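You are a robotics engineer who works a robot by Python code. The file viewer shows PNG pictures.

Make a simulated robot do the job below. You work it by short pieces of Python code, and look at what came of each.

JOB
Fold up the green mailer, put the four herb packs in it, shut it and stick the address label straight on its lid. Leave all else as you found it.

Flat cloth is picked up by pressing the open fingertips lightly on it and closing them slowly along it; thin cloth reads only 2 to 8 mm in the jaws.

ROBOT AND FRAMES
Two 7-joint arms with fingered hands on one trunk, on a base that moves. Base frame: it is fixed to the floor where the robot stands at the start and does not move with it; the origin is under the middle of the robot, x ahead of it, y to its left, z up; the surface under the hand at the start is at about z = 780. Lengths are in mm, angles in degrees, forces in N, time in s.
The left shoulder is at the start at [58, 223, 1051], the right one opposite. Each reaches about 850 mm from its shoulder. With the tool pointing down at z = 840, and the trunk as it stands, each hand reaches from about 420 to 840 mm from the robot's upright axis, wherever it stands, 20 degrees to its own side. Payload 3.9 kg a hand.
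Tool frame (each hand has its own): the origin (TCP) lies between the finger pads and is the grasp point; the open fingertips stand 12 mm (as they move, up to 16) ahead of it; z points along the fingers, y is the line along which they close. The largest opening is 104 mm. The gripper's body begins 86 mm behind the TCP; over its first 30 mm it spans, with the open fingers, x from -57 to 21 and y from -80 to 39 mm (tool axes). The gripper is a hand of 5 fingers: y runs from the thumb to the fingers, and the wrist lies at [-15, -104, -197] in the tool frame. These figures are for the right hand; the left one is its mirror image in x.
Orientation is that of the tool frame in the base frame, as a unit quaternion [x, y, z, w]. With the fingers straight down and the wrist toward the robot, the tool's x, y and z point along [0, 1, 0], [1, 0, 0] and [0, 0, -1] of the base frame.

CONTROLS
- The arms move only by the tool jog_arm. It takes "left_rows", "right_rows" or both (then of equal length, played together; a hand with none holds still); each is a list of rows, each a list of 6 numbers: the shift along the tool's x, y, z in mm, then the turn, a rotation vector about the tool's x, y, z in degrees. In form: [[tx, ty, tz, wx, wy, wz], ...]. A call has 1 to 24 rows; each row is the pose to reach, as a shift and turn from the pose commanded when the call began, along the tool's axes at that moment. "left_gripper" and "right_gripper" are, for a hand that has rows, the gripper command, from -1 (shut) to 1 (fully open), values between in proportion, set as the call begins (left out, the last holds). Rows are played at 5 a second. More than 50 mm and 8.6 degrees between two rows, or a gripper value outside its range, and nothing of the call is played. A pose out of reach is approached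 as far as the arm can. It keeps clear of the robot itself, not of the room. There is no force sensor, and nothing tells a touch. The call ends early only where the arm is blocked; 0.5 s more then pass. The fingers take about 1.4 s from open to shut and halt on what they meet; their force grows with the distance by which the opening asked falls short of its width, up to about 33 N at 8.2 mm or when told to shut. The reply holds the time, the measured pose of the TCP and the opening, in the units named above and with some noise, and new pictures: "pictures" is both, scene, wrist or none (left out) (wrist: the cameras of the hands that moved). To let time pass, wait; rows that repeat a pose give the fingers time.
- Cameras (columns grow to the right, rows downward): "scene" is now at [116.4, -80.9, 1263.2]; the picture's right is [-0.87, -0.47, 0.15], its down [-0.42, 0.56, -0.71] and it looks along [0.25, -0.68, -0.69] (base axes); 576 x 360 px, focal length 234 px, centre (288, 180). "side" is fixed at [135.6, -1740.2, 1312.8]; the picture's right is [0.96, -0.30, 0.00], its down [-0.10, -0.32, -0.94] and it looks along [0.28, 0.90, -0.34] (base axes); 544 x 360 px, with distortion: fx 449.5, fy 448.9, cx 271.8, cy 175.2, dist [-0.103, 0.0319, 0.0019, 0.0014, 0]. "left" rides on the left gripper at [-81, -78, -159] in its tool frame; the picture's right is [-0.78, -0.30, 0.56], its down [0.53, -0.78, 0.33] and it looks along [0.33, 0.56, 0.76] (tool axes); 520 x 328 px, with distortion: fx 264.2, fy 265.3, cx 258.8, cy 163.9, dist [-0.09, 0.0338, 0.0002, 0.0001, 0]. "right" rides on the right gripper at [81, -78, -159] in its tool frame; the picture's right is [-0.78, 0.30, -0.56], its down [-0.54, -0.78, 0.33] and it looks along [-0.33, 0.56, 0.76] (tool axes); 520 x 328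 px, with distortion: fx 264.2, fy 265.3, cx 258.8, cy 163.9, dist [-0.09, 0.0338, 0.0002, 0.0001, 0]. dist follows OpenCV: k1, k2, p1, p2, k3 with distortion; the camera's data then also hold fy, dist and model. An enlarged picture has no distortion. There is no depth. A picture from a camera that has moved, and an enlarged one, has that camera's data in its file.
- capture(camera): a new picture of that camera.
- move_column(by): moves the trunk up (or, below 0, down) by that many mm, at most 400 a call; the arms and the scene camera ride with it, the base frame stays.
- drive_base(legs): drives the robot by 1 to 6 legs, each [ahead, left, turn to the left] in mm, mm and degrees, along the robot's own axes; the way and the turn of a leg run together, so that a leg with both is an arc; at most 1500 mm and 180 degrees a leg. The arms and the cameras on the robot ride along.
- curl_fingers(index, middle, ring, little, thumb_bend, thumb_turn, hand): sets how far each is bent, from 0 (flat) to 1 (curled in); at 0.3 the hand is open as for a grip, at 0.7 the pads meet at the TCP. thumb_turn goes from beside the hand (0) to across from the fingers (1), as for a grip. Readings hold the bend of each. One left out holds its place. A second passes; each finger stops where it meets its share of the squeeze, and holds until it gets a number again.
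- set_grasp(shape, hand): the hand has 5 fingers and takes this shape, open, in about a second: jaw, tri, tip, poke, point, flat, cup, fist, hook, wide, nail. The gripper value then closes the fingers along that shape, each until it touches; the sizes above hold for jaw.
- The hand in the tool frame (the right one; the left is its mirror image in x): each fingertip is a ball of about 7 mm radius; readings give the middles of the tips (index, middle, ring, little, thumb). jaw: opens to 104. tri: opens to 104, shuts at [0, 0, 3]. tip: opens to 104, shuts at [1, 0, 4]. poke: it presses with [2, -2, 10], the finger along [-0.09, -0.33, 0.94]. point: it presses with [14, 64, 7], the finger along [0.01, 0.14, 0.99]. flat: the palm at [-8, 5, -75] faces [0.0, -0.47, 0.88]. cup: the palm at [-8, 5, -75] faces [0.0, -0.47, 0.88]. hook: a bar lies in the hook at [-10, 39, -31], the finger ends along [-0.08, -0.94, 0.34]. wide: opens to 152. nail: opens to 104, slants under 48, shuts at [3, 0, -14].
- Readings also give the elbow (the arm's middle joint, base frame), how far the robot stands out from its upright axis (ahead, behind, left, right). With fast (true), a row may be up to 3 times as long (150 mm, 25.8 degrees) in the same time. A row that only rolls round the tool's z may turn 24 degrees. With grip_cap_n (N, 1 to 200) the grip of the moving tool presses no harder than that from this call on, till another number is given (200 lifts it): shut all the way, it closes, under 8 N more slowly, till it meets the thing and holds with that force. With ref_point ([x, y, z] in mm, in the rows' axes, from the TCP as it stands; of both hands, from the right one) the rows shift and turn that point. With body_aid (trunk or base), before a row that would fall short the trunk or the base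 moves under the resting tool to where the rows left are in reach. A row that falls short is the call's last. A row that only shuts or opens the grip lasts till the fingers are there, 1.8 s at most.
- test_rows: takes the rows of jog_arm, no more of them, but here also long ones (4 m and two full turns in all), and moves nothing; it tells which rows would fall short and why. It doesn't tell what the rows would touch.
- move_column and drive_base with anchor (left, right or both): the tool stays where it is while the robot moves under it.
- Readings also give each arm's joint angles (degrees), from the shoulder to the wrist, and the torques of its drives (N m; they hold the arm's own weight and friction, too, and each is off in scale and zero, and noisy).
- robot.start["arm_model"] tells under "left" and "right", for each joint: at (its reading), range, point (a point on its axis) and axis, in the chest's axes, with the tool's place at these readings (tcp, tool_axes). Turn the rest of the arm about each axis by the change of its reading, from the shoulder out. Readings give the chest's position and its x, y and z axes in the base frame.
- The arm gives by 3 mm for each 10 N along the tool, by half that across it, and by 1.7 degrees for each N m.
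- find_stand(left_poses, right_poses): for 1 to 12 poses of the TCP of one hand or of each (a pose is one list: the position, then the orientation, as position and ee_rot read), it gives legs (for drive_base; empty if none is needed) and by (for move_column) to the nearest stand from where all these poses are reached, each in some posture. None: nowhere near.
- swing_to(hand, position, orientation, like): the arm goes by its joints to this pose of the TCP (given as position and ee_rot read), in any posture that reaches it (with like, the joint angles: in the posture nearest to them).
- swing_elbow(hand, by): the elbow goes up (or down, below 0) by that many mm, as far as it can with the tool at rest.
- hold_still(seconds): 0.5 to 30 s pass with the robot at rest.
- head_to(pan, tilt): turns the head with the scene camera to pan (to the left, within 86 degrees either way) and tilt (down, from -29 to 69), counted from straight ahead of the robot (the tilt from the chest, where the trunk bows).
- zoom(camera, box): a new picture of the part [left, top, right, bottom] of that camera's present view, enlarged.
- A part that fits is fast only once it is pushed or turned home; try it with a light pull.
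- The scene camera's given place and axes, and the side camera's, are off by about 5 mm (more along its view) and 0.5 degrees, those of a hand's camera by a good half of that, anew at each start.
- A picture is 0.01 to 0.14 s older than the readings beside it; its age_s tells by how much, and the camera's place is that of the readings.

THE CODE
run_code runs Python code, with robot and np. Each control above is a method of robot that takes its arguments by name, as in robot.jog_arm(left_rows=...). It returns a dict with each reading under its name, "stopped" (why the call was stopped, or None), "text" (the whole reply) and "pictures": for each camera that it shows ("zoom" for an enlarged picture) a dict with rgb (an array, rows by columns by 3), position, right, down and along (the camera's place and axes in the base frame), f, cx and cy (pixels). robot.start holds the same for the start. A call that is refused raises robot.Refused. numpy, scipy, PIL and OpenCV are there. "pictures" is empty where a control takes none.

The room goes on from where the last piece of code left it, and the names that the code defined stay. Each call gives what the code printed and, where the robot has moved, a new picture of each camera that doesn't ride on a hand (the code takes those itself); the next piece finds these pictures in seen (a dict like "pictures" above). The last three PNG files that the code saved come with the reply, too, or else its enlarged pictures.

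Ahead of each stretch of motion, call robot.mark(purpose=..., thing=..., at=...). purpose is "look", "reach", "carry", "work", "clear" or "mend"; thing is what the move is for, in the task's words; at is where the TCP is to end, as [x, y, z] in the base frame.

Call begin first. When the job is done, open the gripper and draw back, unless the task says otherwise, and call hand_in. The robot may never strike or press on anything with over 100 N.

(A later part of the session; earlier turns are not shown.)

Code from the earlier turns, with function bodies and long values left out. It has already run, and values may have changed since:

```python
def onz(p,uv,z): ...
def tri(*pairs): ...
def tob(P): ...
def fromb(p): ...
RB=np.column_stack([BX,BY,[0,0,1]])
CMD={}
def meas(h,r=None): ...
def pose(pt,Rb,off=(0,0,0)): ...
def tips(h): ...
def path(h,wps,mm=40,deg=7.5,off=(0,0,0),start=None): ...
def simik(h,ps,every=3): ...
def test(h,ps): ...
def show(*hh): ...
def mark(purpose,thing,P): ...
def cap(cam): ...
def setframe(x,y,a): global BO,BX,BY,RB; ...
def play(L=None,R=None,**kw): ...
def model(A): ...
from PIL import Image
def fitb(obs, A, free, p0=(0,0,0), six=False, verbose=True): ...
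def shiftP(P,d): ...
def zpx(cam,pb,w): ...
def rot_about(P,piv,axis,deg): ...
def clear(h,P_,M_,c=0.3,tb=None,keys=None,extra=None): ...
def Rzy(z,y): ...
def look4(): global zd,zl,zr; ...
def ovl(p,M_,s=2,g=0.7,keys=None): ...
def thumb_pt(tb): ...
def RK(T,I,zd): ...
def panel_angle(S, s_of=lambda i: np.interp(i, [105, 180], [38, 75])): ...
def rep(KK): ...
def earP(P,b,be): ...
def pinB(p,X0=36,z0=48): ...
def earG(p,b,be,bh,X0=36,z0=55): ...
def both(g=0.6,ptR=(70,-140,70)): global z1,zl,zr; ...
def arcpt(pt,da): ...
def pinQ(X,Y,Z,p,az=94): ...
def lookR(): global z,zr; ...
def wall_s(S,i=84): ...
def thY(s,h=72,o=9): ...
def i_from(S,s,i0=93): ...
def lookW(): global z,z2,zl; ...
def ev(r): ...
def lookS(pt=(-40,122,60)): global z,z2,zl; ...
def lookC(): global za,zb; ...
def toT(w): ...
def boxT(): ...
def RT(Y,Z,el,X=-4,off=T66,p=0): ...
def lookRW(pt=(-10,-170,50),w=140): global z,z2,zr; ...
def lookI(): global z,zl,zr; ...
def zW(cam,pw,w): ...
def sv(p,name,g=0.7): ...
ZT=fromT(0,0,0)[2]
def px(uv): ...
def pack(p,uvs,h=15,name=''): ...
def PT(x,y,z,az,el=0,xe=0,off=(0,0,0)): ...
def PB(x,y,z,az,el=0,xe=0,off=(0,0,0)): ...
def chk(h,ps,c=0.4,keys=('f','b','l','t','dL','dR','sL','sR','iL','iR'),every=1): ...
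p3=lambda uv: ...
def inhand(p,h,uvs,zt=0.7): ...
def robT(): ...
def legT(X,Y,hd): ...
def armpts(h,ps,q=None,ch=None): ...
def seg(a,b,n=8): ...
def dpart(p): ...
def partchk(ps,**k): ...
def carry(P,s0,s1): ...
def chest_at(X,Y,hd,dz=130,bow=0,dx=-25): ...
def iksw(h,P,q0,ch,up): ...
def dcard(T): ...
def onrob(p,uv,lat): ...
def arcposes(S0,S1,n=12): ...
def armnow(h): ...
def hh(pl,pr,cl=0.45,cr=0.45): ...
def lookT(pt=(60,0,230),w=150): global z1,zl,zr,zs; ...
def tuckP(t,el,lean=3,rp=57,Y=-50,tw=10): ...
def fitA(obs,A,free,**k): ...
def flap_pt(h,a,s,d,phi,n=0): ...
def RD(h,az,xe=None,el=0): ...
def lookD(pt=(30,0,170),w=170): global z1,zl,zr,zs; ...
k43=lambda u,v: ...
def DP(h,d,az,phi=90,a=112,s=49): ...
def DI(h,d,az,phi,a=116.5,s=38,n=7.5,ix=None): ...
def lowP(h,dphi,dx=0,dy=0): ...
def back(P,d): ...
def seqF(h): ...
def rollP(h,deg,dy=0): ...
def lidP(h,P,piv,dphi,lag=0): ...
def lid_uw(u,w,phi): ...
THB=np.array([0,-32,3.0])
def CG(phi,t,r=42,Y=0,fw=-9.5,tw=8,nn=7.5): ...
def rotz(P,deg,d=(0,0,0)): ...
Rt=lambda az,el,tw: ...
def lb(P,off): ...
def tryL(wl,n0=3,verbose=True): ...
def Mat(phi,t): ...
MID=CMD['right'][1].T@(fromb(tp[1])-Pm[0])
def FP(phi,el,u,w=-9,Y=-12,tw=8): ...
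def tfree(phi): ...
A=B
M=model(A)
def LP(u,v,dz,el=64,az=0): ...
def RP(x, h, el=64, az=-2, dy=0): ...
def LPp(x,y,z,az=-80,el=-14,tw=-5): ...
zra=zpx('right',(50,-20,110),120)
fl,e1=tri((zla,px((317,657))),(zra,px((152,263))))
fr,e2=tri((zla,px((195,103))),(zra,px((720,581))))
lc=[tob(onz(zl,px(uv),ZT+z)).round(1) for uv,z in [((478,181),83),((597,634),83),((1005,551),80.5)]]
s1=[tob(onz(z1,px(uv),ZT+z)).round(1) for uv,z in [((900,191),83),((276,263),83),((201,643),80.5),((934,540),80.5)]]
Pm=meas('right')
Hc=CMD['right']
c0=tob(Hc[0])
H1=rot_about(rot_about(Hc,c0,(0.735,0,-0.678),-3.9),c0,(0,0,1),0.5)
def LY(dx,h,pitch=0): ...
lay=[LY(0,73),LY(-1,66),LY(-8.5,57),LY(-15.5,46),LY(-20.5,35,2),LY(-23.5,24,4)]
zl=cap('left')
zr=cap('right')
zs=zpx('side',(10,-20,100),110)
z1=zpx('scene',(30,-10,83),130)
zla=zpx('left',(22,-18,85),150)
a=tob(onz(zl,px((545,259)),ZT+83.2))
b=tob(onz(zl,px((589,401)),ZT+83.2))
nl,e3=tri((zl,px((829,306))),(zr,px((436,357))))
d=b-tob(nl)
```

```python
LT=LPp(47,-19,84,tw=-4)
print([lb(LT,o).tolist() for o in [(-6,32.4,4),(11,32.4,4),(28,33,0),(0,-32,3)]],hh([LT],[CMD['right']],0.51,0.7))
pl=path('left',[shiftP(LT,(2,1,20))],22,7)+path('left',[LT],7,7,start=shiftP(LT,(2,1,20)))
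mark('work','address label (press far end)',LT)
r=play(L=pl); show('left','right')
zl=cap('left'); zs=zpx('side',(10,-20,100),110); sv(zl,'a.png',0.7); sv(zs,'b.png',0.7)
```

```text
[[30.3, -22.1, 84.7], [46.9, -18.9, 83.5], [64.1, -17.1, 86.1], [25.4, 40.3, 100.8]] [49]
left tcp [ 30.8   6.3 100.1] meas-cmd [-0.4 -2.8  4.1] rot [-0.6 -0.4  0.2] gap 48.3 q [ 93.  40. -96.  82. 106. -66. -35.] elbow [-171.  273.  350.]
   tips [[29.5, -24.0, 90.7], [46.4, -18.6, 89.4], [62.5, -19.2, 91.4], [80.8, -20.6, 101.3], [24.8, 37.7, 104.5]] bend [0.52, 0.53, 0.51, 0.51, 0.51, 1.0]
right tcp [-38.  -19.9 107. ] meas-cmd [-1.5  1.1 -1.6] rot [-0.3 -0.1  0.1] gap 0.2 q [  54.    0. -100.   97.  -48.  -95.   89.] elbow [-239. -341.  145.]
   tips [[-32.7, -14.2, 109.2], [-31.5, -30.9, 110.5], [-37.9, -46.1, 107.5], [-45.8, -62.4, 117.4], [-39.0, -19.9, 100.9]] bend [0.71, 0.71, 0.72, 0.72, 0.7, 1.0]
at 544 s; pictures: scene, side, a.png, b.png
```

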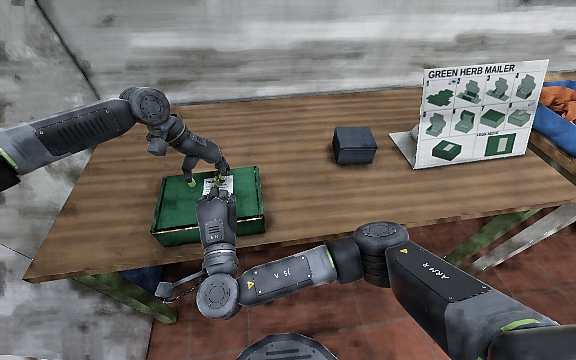

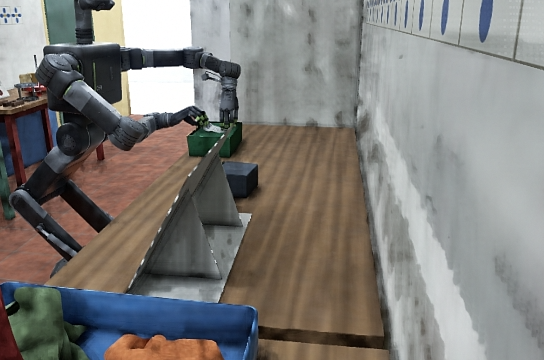

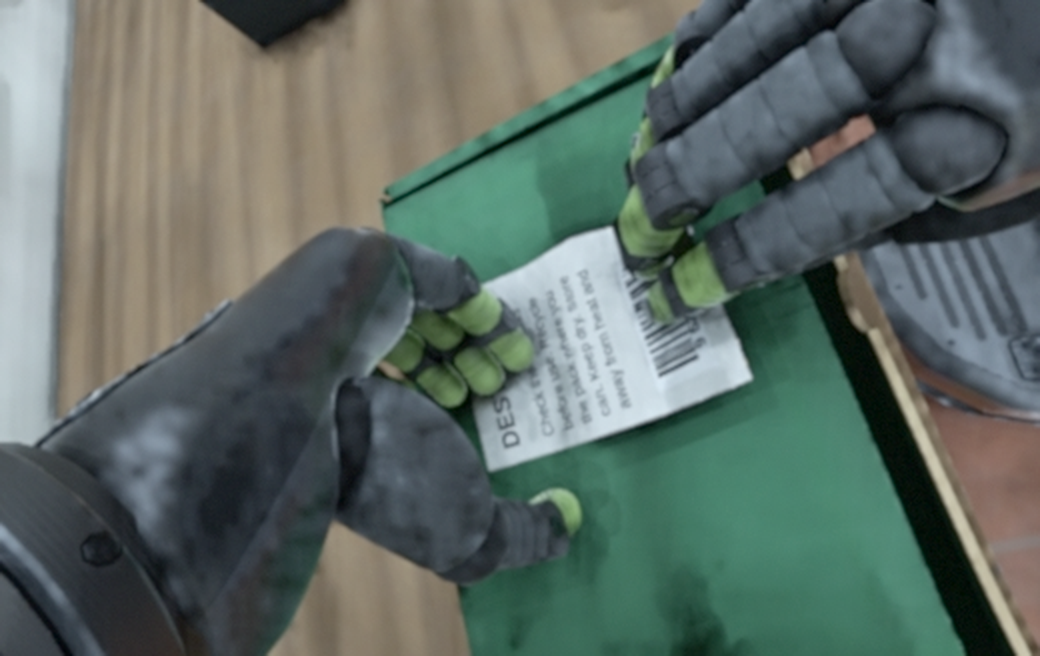

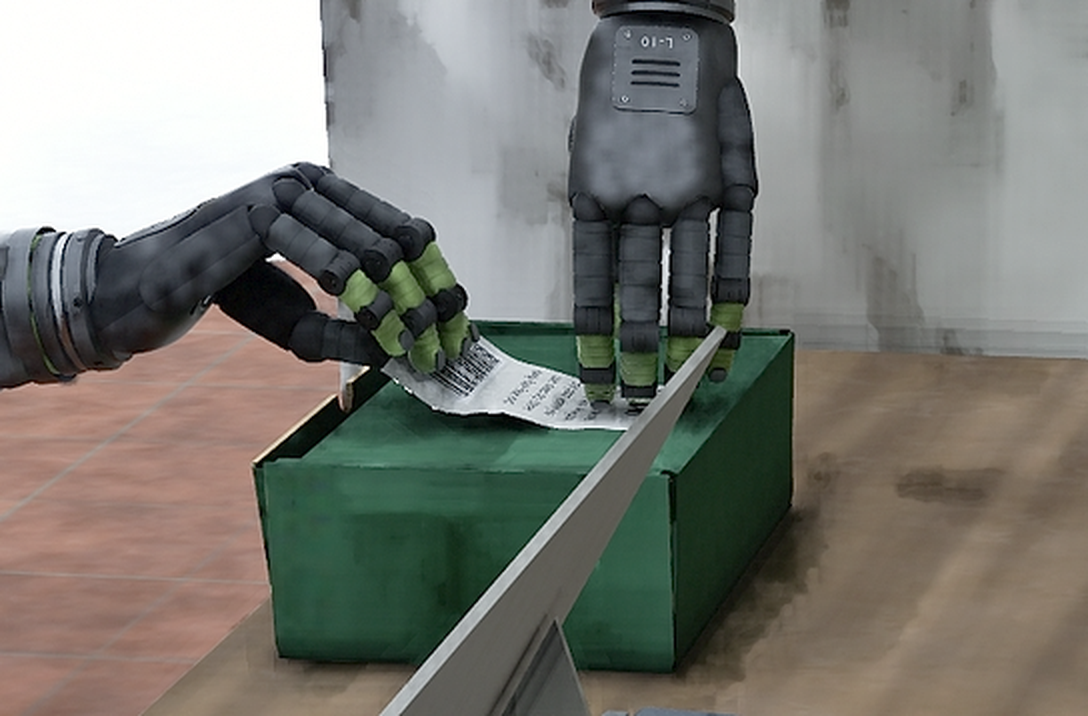

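```python
Pr=CMD['right']; Pw=shiftP(Pr,(-48,0,6))
mark('clear','address label',Pw)
r=play(L=[shiftP(LT,(0,0,-2))],R=[shiftP(Pr,(0,0,3))],rg=-0.66)
r=play(R=path('right',[shiftP(Pr,(-16,0,3)),Pw],10,7)); show('left','right')
zl=cap('left'); zs=zpx('side',(0,-20,95),110); zr=cap('right'); sv(zl,'a.png',0.7); sv(zs,'b.png',0.7); sv(zr,'c.png',0.7)
```

```text
left tcp [ 28.6   6.9 102. ] meas-cmd [-2.5 -2.2  8. ] rot [-1.  -0.7  0.1] gap 48.8 q [ 92.  40. -95.  82. 106. -65. -36.] elbow [-170.  275.  350.]
   tips [[27.9, -23.7, 91.4], [45.0, -19.6, 90.8], [60.3, -18.7, 93.7], [78.5, -20.0, 103.7], [22.7, 38.4, 106.2]] bend [0.51, 0.51, 0.51, 0.51, 0.5, 1.0]
right tcp [-85.6 -19.  114. ] meas-cmd [-1.1  2.  -0.6] rot [-0.3 -0.1  0.1] gap 18.4 q [ 46.   0. -97. 103. -56. -97.  81.] elbow [-270. -341.  112.]
   tips [[-74.2, -11.8, 124.9], [-74.3, -29.5, 126.7], [-76.5, -45.2, 130.3], [-86.0, -60.7, 138.8], [-92.0, -19.6, 98.6]] bend [0.64, 0.63, 0.63, 0.63, 0.63, 1.0]
at 548 s; pictures: scene, side, a.png, b.png, c.png
```

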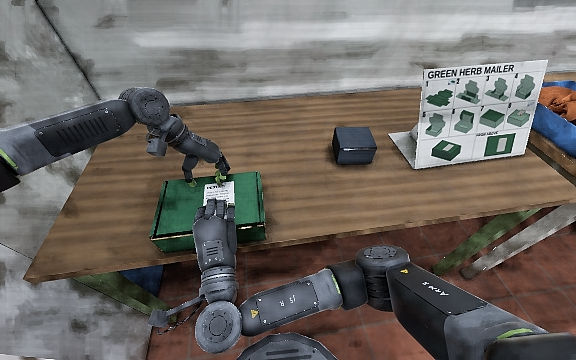

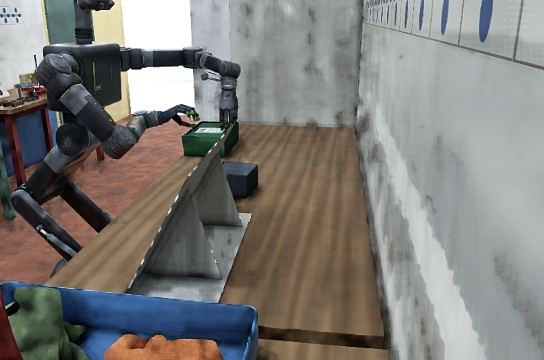

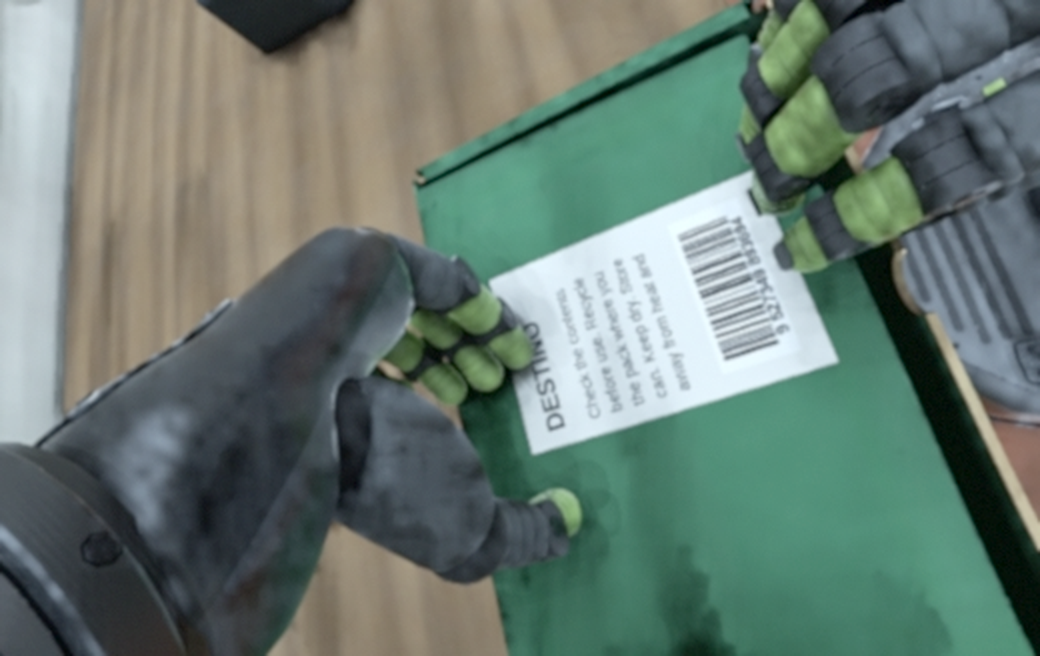

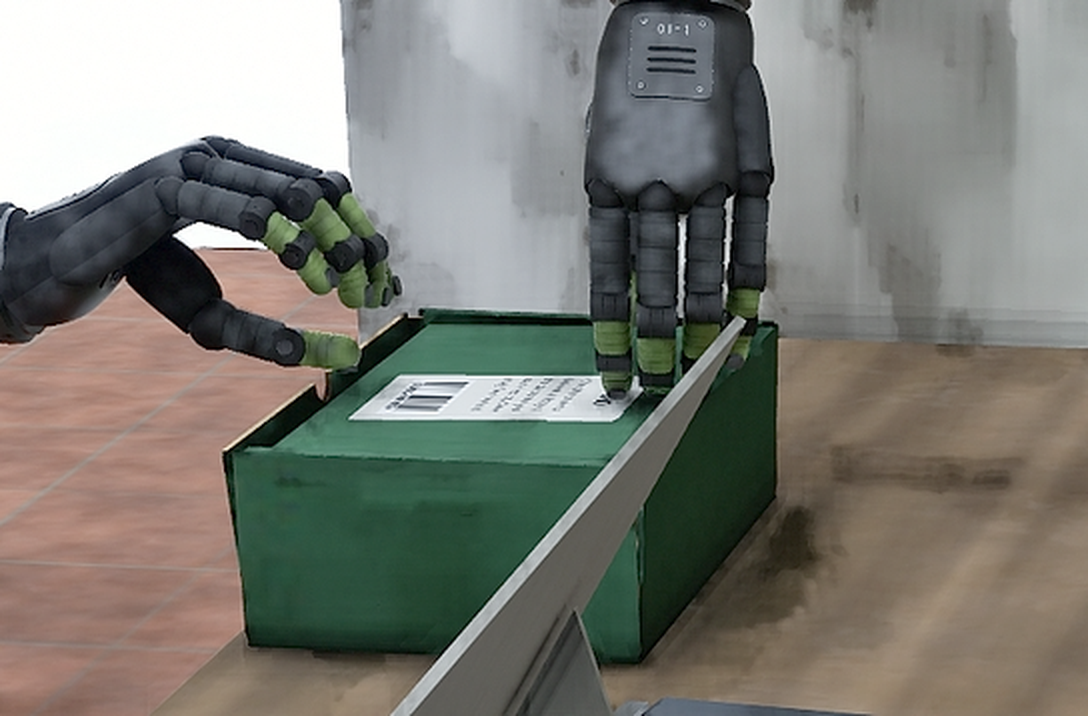

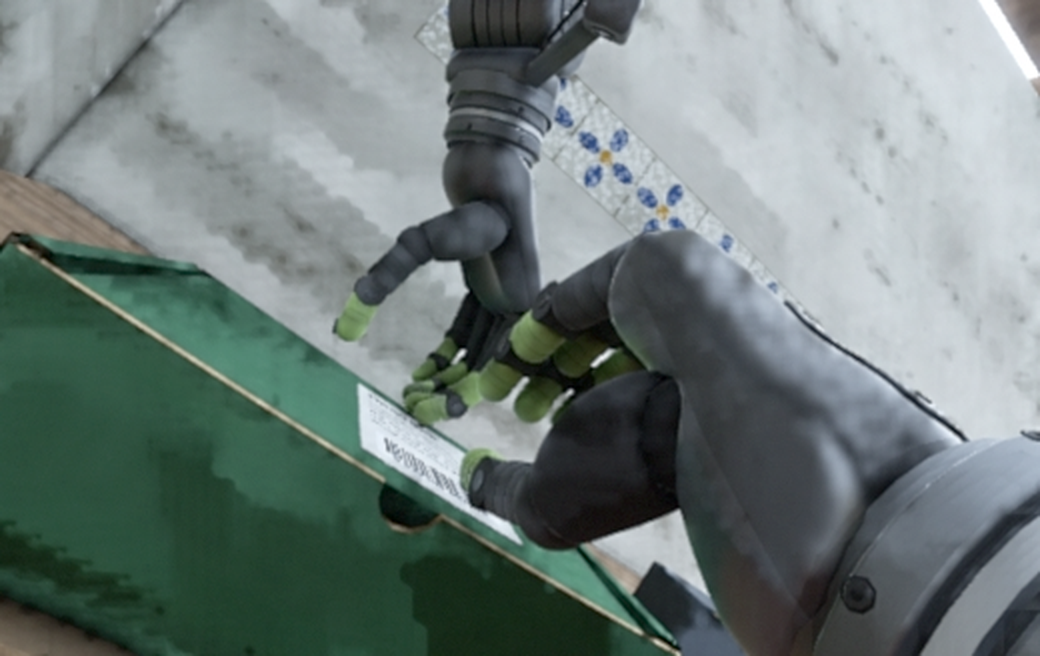

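```python
z1=zpx('scene',(-20,0,70),180); sv(z1,'a.png',0.7)
obs=[(zs,'sR',0,(246,647)),(zs,'sR',1,(640,664)),(zs,'sR',3,(233,452)),(zs,'l',2,(425,324)),(zs,'f',1,(224,450)),(zs,'b',2,(778,324)),(zl,'l',0,(416,186))]
x,B,M2=fitb(obs,A,['l','f'],p0=(-20,0,0))
Image.fromarray(ovl(z1,M2,keys=['l','f','sL','sR'])).save('b.png'); Image.fromarray(ovl(zl,M2,keys=['l','f','sL','sR'])).save('c.png')
```

```text
pose [-16.7  -7.8  -1.6] {'l': np.float64(91.8), 'f': np.float64(85.8)}
res [[-0.0, -0.3], [0.5, 0.3], [-0.3, 0.4], [1.7, -0.1], [0.0, 1.1], [-1.7, 1.6], [0.6, 0.5]]
at 548 s; pictures: a.png, b.png, c.png
```

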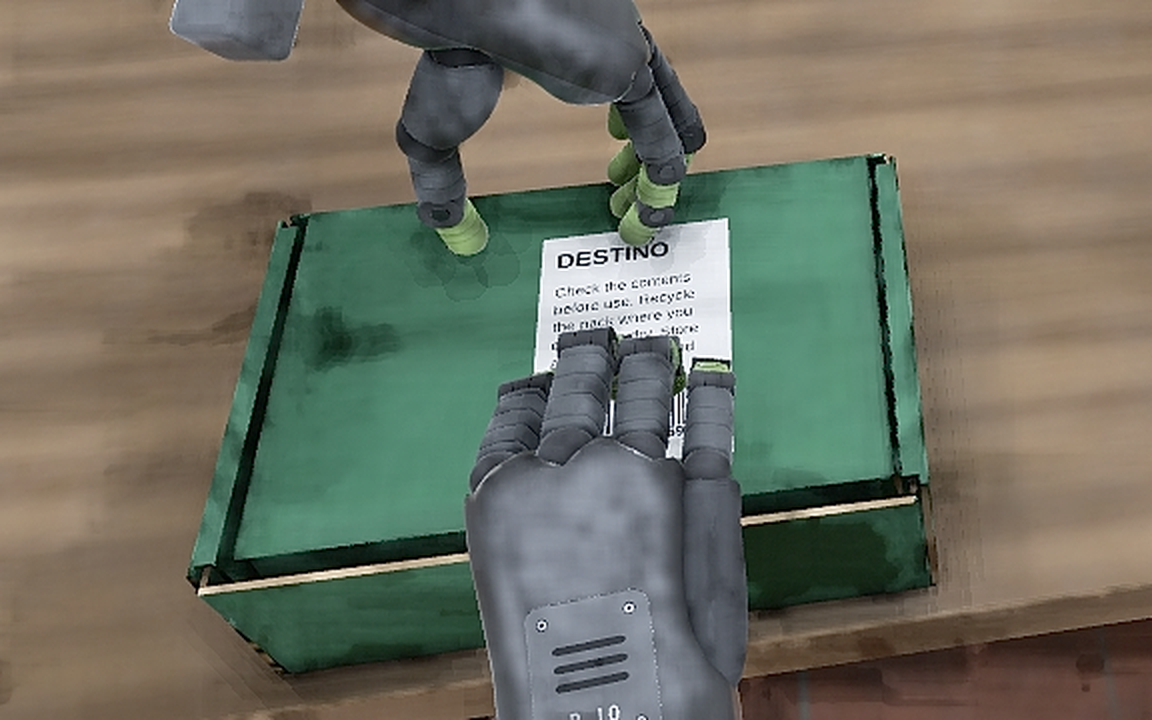

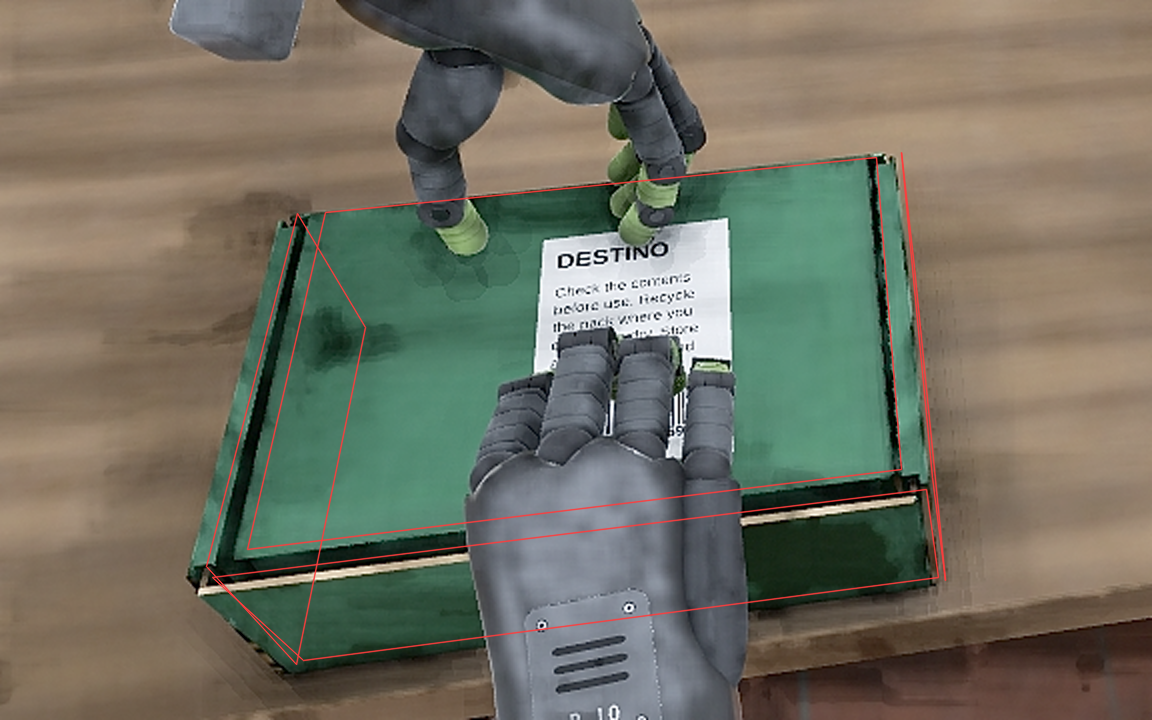

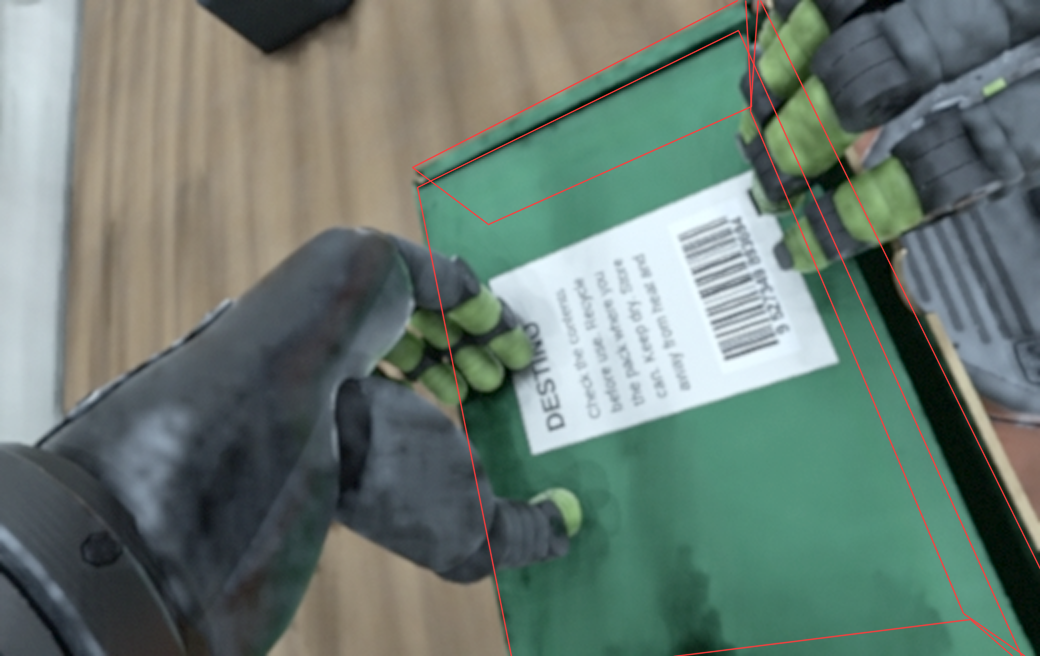

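```python
obs=[(zs,'sR',0,(246,647)),(zs,'sR',1,(640,664)),(zs,'sR',3,(233,452)),(zs,'l',2,(425,324)),(zs,'f',1,(224,450)),(zs,'b',2,(778,324)),(zl,'l',0,(416,186)),
(z1,'l',0,(868,157)),(z1,'l',3,(309,213)),(z1,'l',2,(233,560)),(z1,'l',1,(891,478)),(z1,'f',2,(199,593)),(z1,'f',1,(917,500)),(z1,'f',3,(288,673)),(z1,'sR',0,(937,584))]
x6,B6,M6=fitb(obs,A,['l','f','b'],p0=(-20,-5,0),six=True)
x,B,M2=fitb(obs,A,['l','f','b'],p0=(-20,-5,0))
Image.fromarray(ovl(z1,M2,keys=['l','f','sL','sR'])).save('b.png')
```

```text
pose [-19.1  -3.1  -1.2   0.2  -0.5   0.2] {'l': np.float64(93.5), 'f': np.float64(85.5), 'b': np.float64(87.6)}
res [[-0.1, -0.7], [0.2, -1.9], [-1.2, 0.2], [0.7, 0.4], [-1.4, 1.0], [-2.9, -1.0], [1.5, 4.4], [-1.6, 0.4], [0.8, 1.3], [1.3, -0.9], [0.2, -1.3], [-0.6, -0.7], [-0.2, -0.5], [1.4, -1.7], [-0.8, 0.7]]
pose [-19.3  -3.3  -1.2] {'l': np.float64(93.4), 'f': np.float64(85.0), 'b': np.float64(87.9)}
res [[-0.4, -1.5], [0.1, -1.3], [-0.6, -0.7], [0.9, 0.5], [-1.5, 0.1], [-2.8, 0.4], [1.7, 4.8], [-1.7, 0.7], [1.3, 2.2], [1.4, -0.9], [0.1, -1.8], [-0.7, -0.5], [-0.3, -0.9], [1.5, -1.5], [-0.6, 0.4]]
at 548 s; pictures: b.png
```

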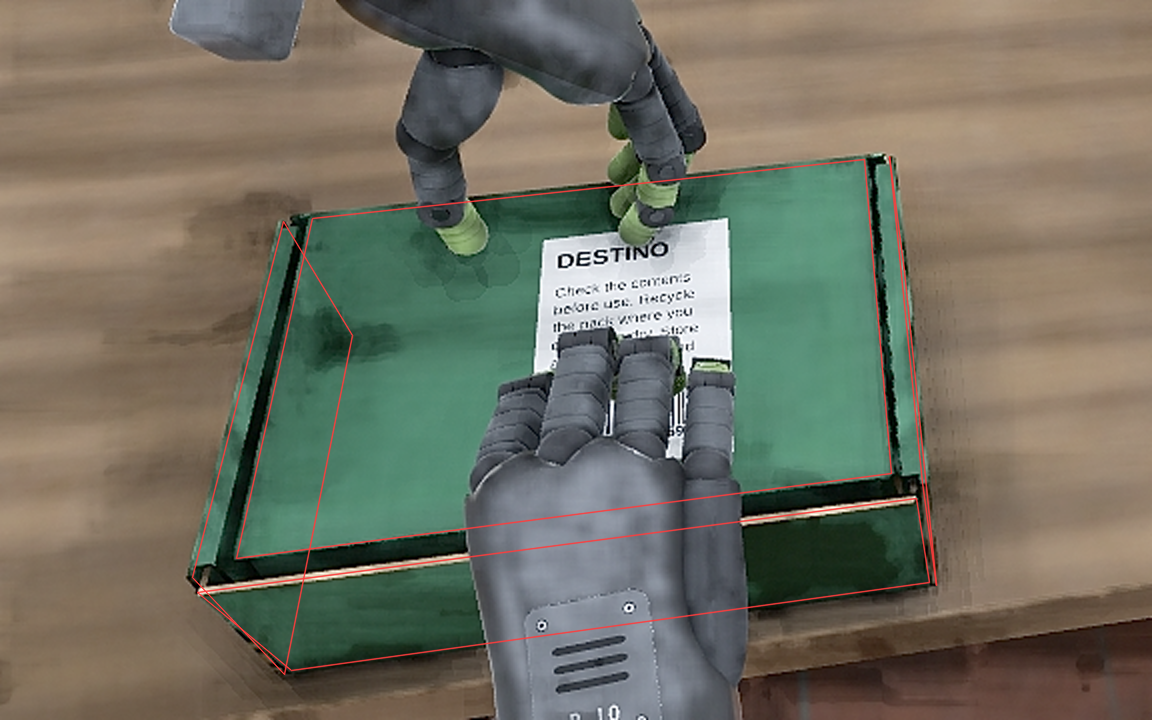

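```python
setframe(*x[:3]); A=B; A['t']=87; M=model(A); HG=M['l'][0][[0,2]]; print(boxT())
print('scene',[tob(onz(z1,px(uv),ZT+83)).round(1) for uv in [(543,240),(727,218)]])
print('left',[tob(onz(zl,px(uv),ZT+z)).round(1) for uv,z in [((533,455),83),((489,280),83),((838,363),81),((752,171),81)]])
show('left','right')
def RH(xf,yf,zf,el=30): return pose((xf,yf,zf),Rt(0,el,7),MID)
HOLD=RH(-39.5,-93,83)
print('thumb',lb(HOLD,THB),'index',lb(HOLD,(6,32.4,4)),'ring',lb(HOLD,(-28,33,0)),clear('right',HOLD,M,0.51))
wr=[RH(-70,-60,140,48),RH(-58,-90,110,33),RH(-50,-93,93),HOLD]
pr=path('right',wr,22,7)
for p in pr: print(np.round(tob(p[0])),lb(p,THB),clear('right',p,M,0.51))
test('right',pr+[shiftP(HOLD,(28,0,0))])
def RUB(xm,ym,dz=0): return LPp(xm,ym,81-(42-xm)*0.017+dz,tw=-5.8)
rub=[RUB(37,-20),RUB(37,-51),RUB(37,13),RUB(12,13),RUB(12,-51),RUB(-12,-51),RUB(-12,13),RUB(-36,13),RUB(-36,-51)]
print(hh(rub,[HOLD],0.51,0.51)); print(hh([CMD['left']],pr,0.51,0.51))
print([clear('left',p,M,0.51) for p in rub[:3]])
test('left',[shiftP(p,(28,0,0)) for p in rub]);
```

```text
(array([-116.5,   50.1,    0. ]), np.float64(0.2))
scene [array([56.1, 18.6, 83. ]), array([ 57.1, -57.5,  83. ])]
left [array([56.6, 18.4, 83. ]), array([ 57.7, -58.9,  83. ]), array([-57.8,  17.2,  81. ]), array([-56.7, -59.4,  81. ])]
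left tcp [ 47.7  11.2 102. ] meas-cmd [-2.5 -2.2  8. ] rot [-1.  -0.7  0.1] gap 48.8 q [ 92.  40. -95.  82. 106. -65. -36.] elbow [-157.  275.  350.]
   tips [[47.6, -19.4, 91.4], [64.7, -15.0, 90.8], [79.9, -13.7, 93.7], [98.2, -14.7, 103.7], [41.1, 42.6, 106.2]] bend [0.51, 0.51, 0.51, 0.51, 0.5, 1.0]
right tcp [-65.9 -17.2 114. ] meas-cmd [-1.1  1.9 -0.6] rot [-0.3 -0.1  0.1] gap 18.4 q [ 46.   0. -97. 103. -56. -97.  81.] elbow [-244. -343.  112.]
   tips [[-54.7, -9.6, 124.9], [-54.5, -27.4, 126.7], [-56.3, -43.1, 130.3], [-65.5, -58.8, 138.8], [-72.3, -17.9, 98.6]] bend [0.64, 0.63, 0.63, 0.63, 0.63, 1.0]
thumb [-95.9 -81.8  51.9] index [-40.  -75.7  83.8] ring [ -39.4 -110.    84. ] {'f': (2, 24), 'l': (-6, 11), 't': (12, 24), 'efR': (4, 23), 'dR': (-1, 17), 'sR': (1, 23), 'iR': (2, 17), 'Z': (44, 24)}
[-75. -29. 116.] [-90.1 -30.3  87.8] {'f': (-3, 24), 'l': (10, 24), 't': (10, 24), 'Z': (80, 24)}
[-85. -39. 117.] [-102.1  -39.5   90.3] {'f': (7, 24), 'Z': (83, 24)}
[-95. -49. 119.] [-114.   -48.8   93. ] {'Z': (85, 24)}
[-92. -59. 111.] [-113.7  -58.8   87.1] {'Z': (79, 24)}
[-90. -69. 103.] [-113.3  -68.8   81.4] {'Z': (74, 24)}
[-87. -79.  96.] [-112.7  -78.8   75.9] {'Z': (68, 24)}
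[-80. -82.  80.] [-106.4  -81.8   61.9] {'f': (11, 24), 'l': (5, 11), 'efR': (11, 17), 'dR': (7, 17), 'sR': (11, 23), 'iR': (6, 17), 'Z': (54, 24)}
[-70. -82.  70.] [-95.9 -81.8  51.9] {'f': (2, 24), 'l': (-6, 11), 't': (12, 24), 'efR': (4, 23), 'dR': (-1, 17), 'sR': (1, 23), 'iR': (2, 17), 'Z': (44, 24)}
right every row is in reach
right fingertips at the last pose, as now bent (base frame): [[377.0, 11.0, 855.0], [371.0, -5.0, 854.0], [364.0, -19.0, 856.0], [354.0, -34.0, 866.0], [349.0, 18.0, 839.0]]
[61, 49, 81, 66, 25, 3, 57, 55, -8]
[91, 100, 110, 108, 105, 104, 98, 89]
[{'b': (10, 23), 'l': (-9, 11), 'Z': (73, 11)}, {'b': (10, 23), 'l': (-9, 11), 'Z': (73, 11)}, {'b': (10, 23), 'l': (-9, 11), 'Z': (73, 11)}]
left every row is in reach
left fingertips at the last pose, as now bent (base frame): [[388.0, 30.0, 862.0], [405.0, 27.0, 861.0], [420.0, 21.0, 863.0], [435.0, 12.0, 872.0], [410.0, 88.0, 878.0]]
at 548 s; pictures: scene, side
```

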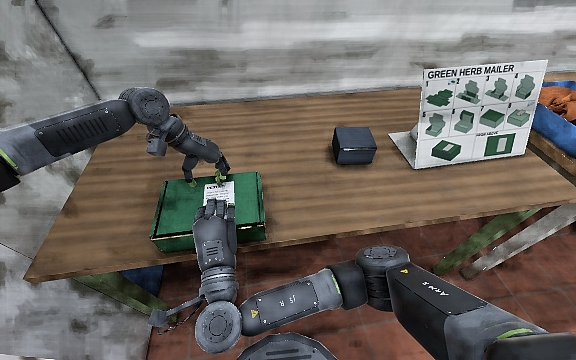

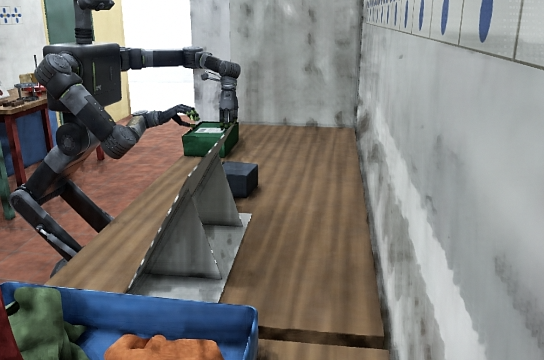

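```python
Pm=meas('right'); tp=tips('right'); MID2=Pm[1].T@(fromb(tp[1])-Pm[0]); print(MID2)
MID2=np.array([-11,16.5,4.])
def RQ(xf,yf,zf,el): return pose((xf,yf,zf),Rt(0,el,0),MID2)
wp=[RQ(-92,-18,124,58),RQ(-112,-8,92,56),RQ(-108,0,58,55)]
pp=path('right',wp,24,7); PUSH=RQ(-94+34,0,55,55)
pp2=path('right',[PUSH],10,7,start=wp[-1])
for p in pp+pp2[:2]: print(np.round(tob(p[0])),clear('right',p,M,0.63))
test('right',pp+pp2); simik('right',pp+pp2,2)
HOLD=pose((-40,-107,83),Rt(0,30,-6),(6,32.4,4))
print('thumb',lb(HOLD,THB),'mid',lb(HOLD,MID),clear('right',HOLD,M,0.51))
print(hh(rub,[HOLD],0.51,0.51))
```

```text
[-11.4  16.    3.5]
[-84. -13. 113.] {'f': (6, 24), 'Z': (76, 39)}
[-104.   -7.  112.] {'Z': (78, 39)}
[-114.   -2.   96.] {'Z': (66, 39)}
[-125.    3.   81.] {'Z': (54, 39)}
[-123.    7.   64.] {'f': (13, 5), 'Z': (40, 39)}
[-121.   11.   47.] {'f': (12, 11), 'Z': (24, 24)}
[-111.   11.   46.] {'f': (3, 11), 't': (14, 11), 'Z': (23, 24)}
[-102.   11.   46.] {'f': (-7, 11), 'l': (8, 4), 't': (5, 11), 'Z': (22, 24)}
right every row is in reach
right fingertips at the last pose, as now bent (base frame): [[386.0, 110.0, 834.0], [379.0, 94.0, 834.0], [370.0, 81.0, 838.0], [355.0, 70.0, 846.0], [366.0, 112.0, 808.0]]
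0 [  43.   -1.  -98.  104.  -58. -100.   81.] 0.0 elbow [-257. -331.  105.] wrist [-307.  -33.  126.]
2 [  40.   -4. -100.  102.  -60. -103.   81.] 0.0 elbow [-275. -313.   93.] wrist [-337.  -17.  116.]
4 [  37.   -5. -101.   97.  -60. -102.   85.] 0.0 elbow [-289. -306.   84.] wrist [-344.   -8.   89.]
6 [  37.   -6. -101.   93.  -59. -100.   88.] 0.0 elbow [-290. -304.   84.] wrist [-333.   -4.   74.]
8 [ 38.  -6. -99.  91. -58. -98.  90.] 0.0 elbow [-283. -305.   88.] wrist [-313.   -4.   73.]
10 [ 39.  -5. -98.  89. -56. -96.  91.] 0.0 elbow [-277. -306.   93.] wrist [-294.   -4.   71.]
thumb [ -96.6 -112.9   52.2] mid [ -41.5 -124.1   85.6] {'f': (2, 24), 'l': (-5, 5), 't': (13, 24), 'efR': (-4, 11), 'dR': (0, 11), 'sR': (-5, 11), 'iR': (-6, 11), 'Z': (45, 24)}
[78, 59, 103, 91, 39, 24, 82, 77, 14]
at 548 s; pictures: scene, side
```

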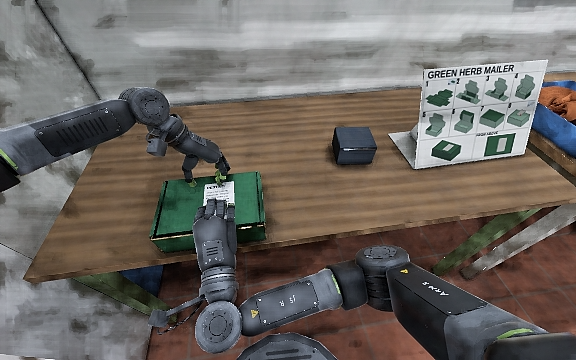

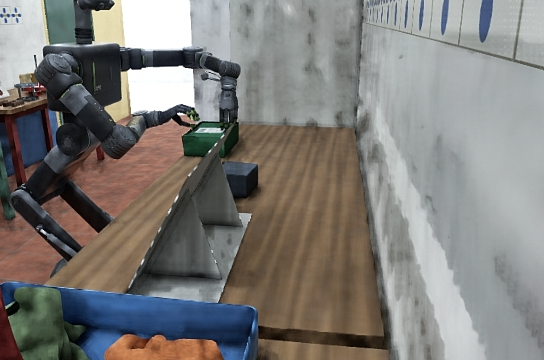

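```python
LU=shiftP(RUB(37,-22,22),(34,0,0))
mark('mend','mailer (back from the table edge)',PUSH)
r=play(L=path('left',[shiftP(CMD['left'],(0,0,12)),LU],12,7),R=pp+pp2); print(r['stopped']); show('left','right')
zl=cap('left'); zs=zpx('side',(20,-20,70),130); z1=zpx('scene',(15,0,70),180); sv(zl,'a.png',0.7); sv(zs,'b.png',0.7); sv(z1,'c.png',0.7)
```

```text
None
left tcp [ 55.2   6.3 114.4] meas-cmd [-0.1  0.2 -0.8] rot [-0.1 -0.1 -0.1] gap 49.2 q [ 94.  37. -95.  78. 109. -70. -37.] elbow [-150.  262.  355.]
   tips [[54.2, -24.2, 103.5], [71.3, -21.0, 102.2], [86.7, -19.1, 104.6], [105.3, -20.5, 113.8], [49.3, 37.7, 119.1]] bend [0.51, 0.51, 0.51, 0.51, 0.5, 1.0]
right tcp [-72.3  11.3  43.4] meas-cmd [ 0.5  0.3 -0.4] rot [-0.2  0.1 -0.3] gap 18.3 q [ 30.  -5. -89.  89. -66. -87.  86.] elbow [-318. -308.   68.]
   tips [[-59.7, 17.7, 53.5], [-60.3, -0.1, 54.5], [-62.6, -15.9, 57.5], [-71.9, -31.5, 66.1], [-80.0, 11.7, 28.7]] bend [0.64, 0.64, 0.63, 0.63, 0.63, 1.0]
at 551 s; pictures: scene, side, a.png, b.png, c.png
```

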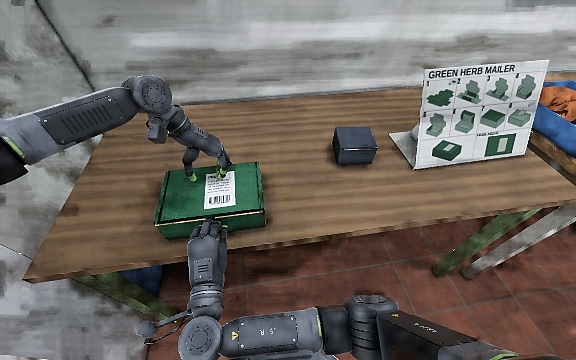

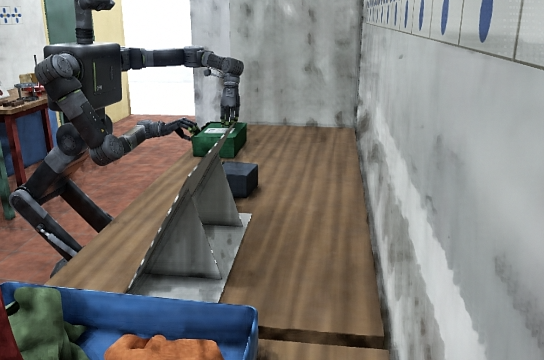

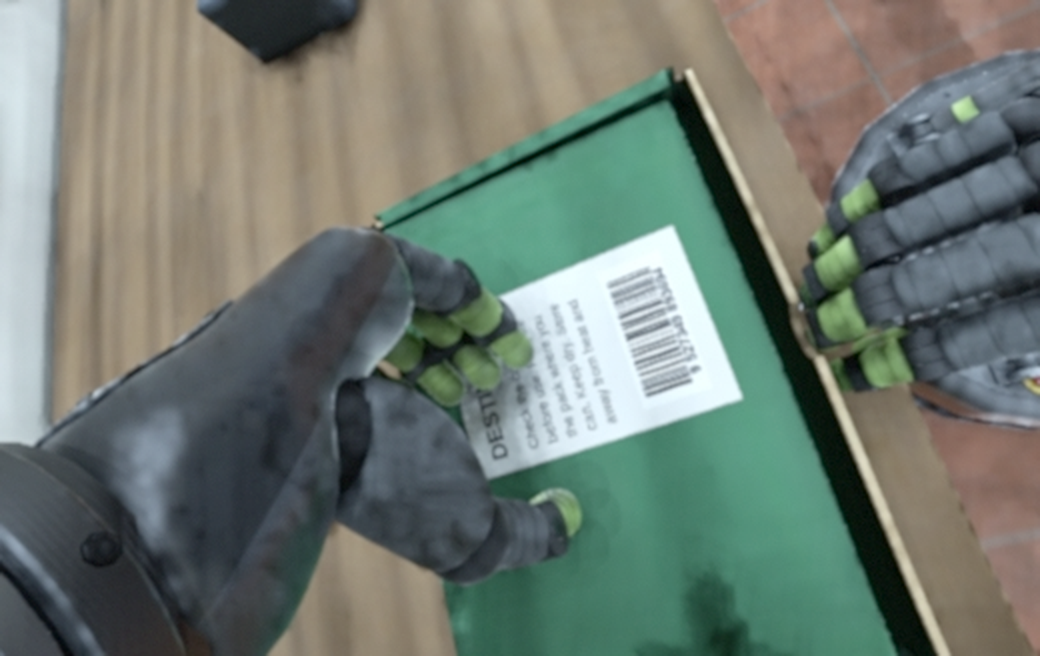

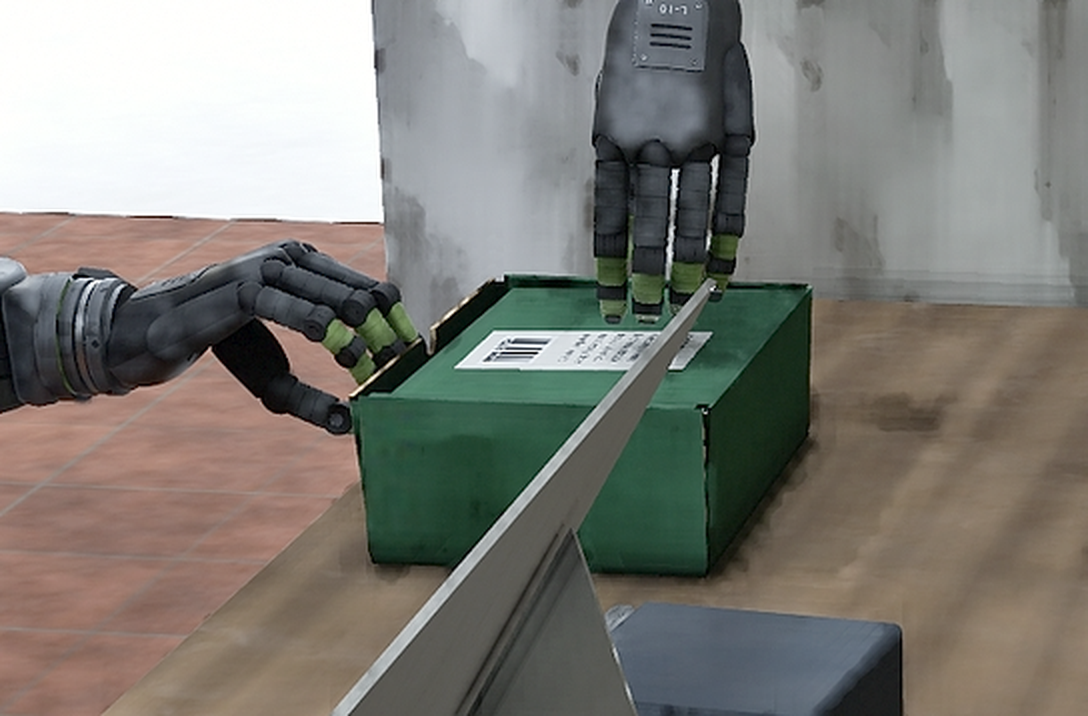

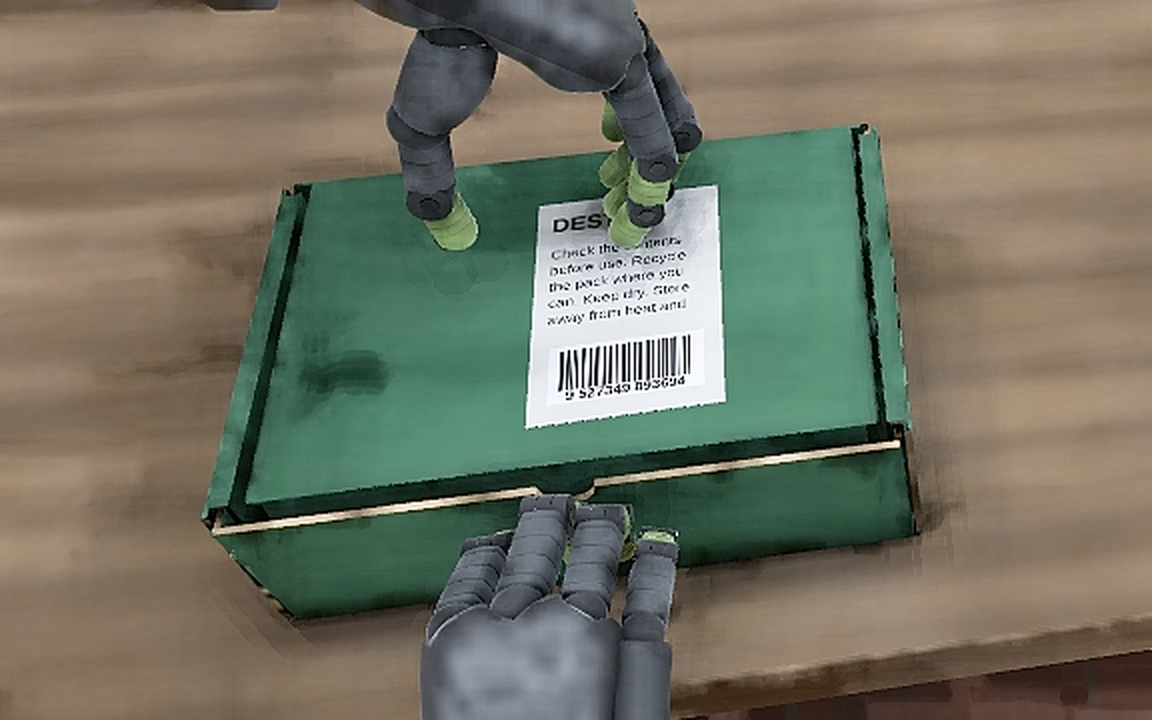

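```python
obs=[(zs,'sR',0,(372,563)),(zs,'sR',1,(707,577)),(zs,'l',2,(512,289)),(zs,'f',1,(351,397)),(zl,'l',1,(670,100)),(zl,'f',1,(689,70)),
(z1,'l',0,(851,127)),(z1,'l',3,(312,183)),(z1,'l',2,(245,504)),(z1,'l',1,(877,424)),(z1,'f',2,(213,530)),(z1,'f',1,(900,443)),(z1,'f',3,(294,620)),(z1,'sR',0,(917,534))]
x,B,M2=fitb(obs,A,['l','f','b'],p0=(34,0,0))
setframe(*x[:3]); A=B; M=model(A); HG=M['l'][0][[0,2]]; print(boxT())
print('scene',[tob(onz(z1,px(uv),ZT+z)).round(1) for uv,z in [((539,207),83),((717,185),83),((526,429),81),((725,402),81)]])
print('left',[tob(onz(zl,px(uv),ZT+z)).round(1) for uv,z in [((489,480),83),((743,399),81),((673,226),81)]])
HOLD=pose((-41,-107,83),Rt(0,30,-6),(6,32.4,4))
w1=shiftP(CMD['right'],(-22,-25,14))
wr=[w1,pose((-84,-70,104),Rt(0,40,-2),(6,32.4,4)),pose((-54,-104,104),Rt(0,31,-6),(6,32.4,4)),shiftP(HOLD,(-3,0,8)),HOLD]
pr=path('right',wr,26,7)
for p in pr: print(np.round(tob(p[0])),clear('right',p,M,0.55))
test('right',pr)
rub=[RUB(37,-20),RUB(37,-51),RUB(37,13),RUB(13,13),RUB(13,-51),RUB(-11,-51),RUB(-11,13),RUB(-36,13),RUB(-36,-51)]
print(hh(rub,[HOLD],0.51,0.51))
test('left',rub);
```

```text
pose [38.5 -0.4  0.2] {'l': np.float64(92.3), 'f': np.float64(84.9), 'b': np.float64(89.0)}
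res [[-1.6, -1.5], [-0.1, -1.3], [-0.5, -0.4], [-1.3, -0.8], [-1.3, 1.3], [-1.1, -0.0], [-1.3, 1.8], [0.8, 2.0], [0.5, -0.4], [-0.7, -0.2], [-1.1, 0.1], [-0.3, -0.3], [1.9, -2.4], [0.4, 0.3]]
(array([-78.1,  49.8,   0. ]), np.float64(0.4))
scene [array([54.8, 18.2, 83. ]), array([ 56.4, -58. ,  83. ]), array([-60.2,  15.8,  81. ]), array([-59.1, -59.9,  81. ])]
left [array([51.2, 19.9, 83. ]), array([-59.2,  17.7,  81. ]), array([-58. , -58.6,  81. ])]
[-122.   -1.   51.] {'f': (6, 5), 'Z': (19, 24)}
[-133.  -13.   58.] {'Z': (26, 24)}
[-126.  -34.   67.] {'f': (8, 5), 'Z': (37, 24)}
[-119.  -55.   77.] {'f': (4, 5), 'Z': (48, 24)}
[-112.  -76.   86.] {'f': (10, 5), 'Z': (59, 24)}
[-98. -93.  89.] {'l': (14, 5), 't': (14, 5), 'sR': (15, 17), 'iR': (13, 17), 'Z': (63, 24)}
[ -84. -110.   91.] {'f': (9, 24), 'l': (14, 5), 'efR': (14, 11), 'sR': (12, 11), 'iR': (11, 11), 'Z': (67, 24)}
[ -74. -113.   79.] {'f': (1, 24), 'l': (1, 5), 't': (11, 24), 'efR': (1, 11), 'dR': (4, 11), 'sR': (-1, 11), 'iR': (-1, 11), 'Z': (55, 24)}
[ -71. -113.   71.] {'f': (-1, 24), 'l': (-7, 5), 't': (8, 24), 'efR': (-7, 11), 'dR': (-1, 11), 'sR': (-5, 11), 'iR': (-6, 11), 'Z': (47, 24)}
right every row is in reach
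right fingertips at the last pose, as now bent (base frame): [[372.0, -22.0, 854.0], [365.0, -37.0, 856.0], [356.0, -50.0, 862.0], [345.0, -61.0, 875.0], [344.0, -15.0, 840.0]]
[78, 60, 103, 91, 40, 25, 83, 78, 14]
left every row is in reach
left fingertips at the last pose, as now bent (base frame): [[397.0, 25.0, 862.0], [414.0, 21.0, 860.0], [429.0, 16.0, 863.0], [445.0, 7.0, 872.0], [419.0, 83.0, 878.0]]
at 551 s; pictures: scene, side
```

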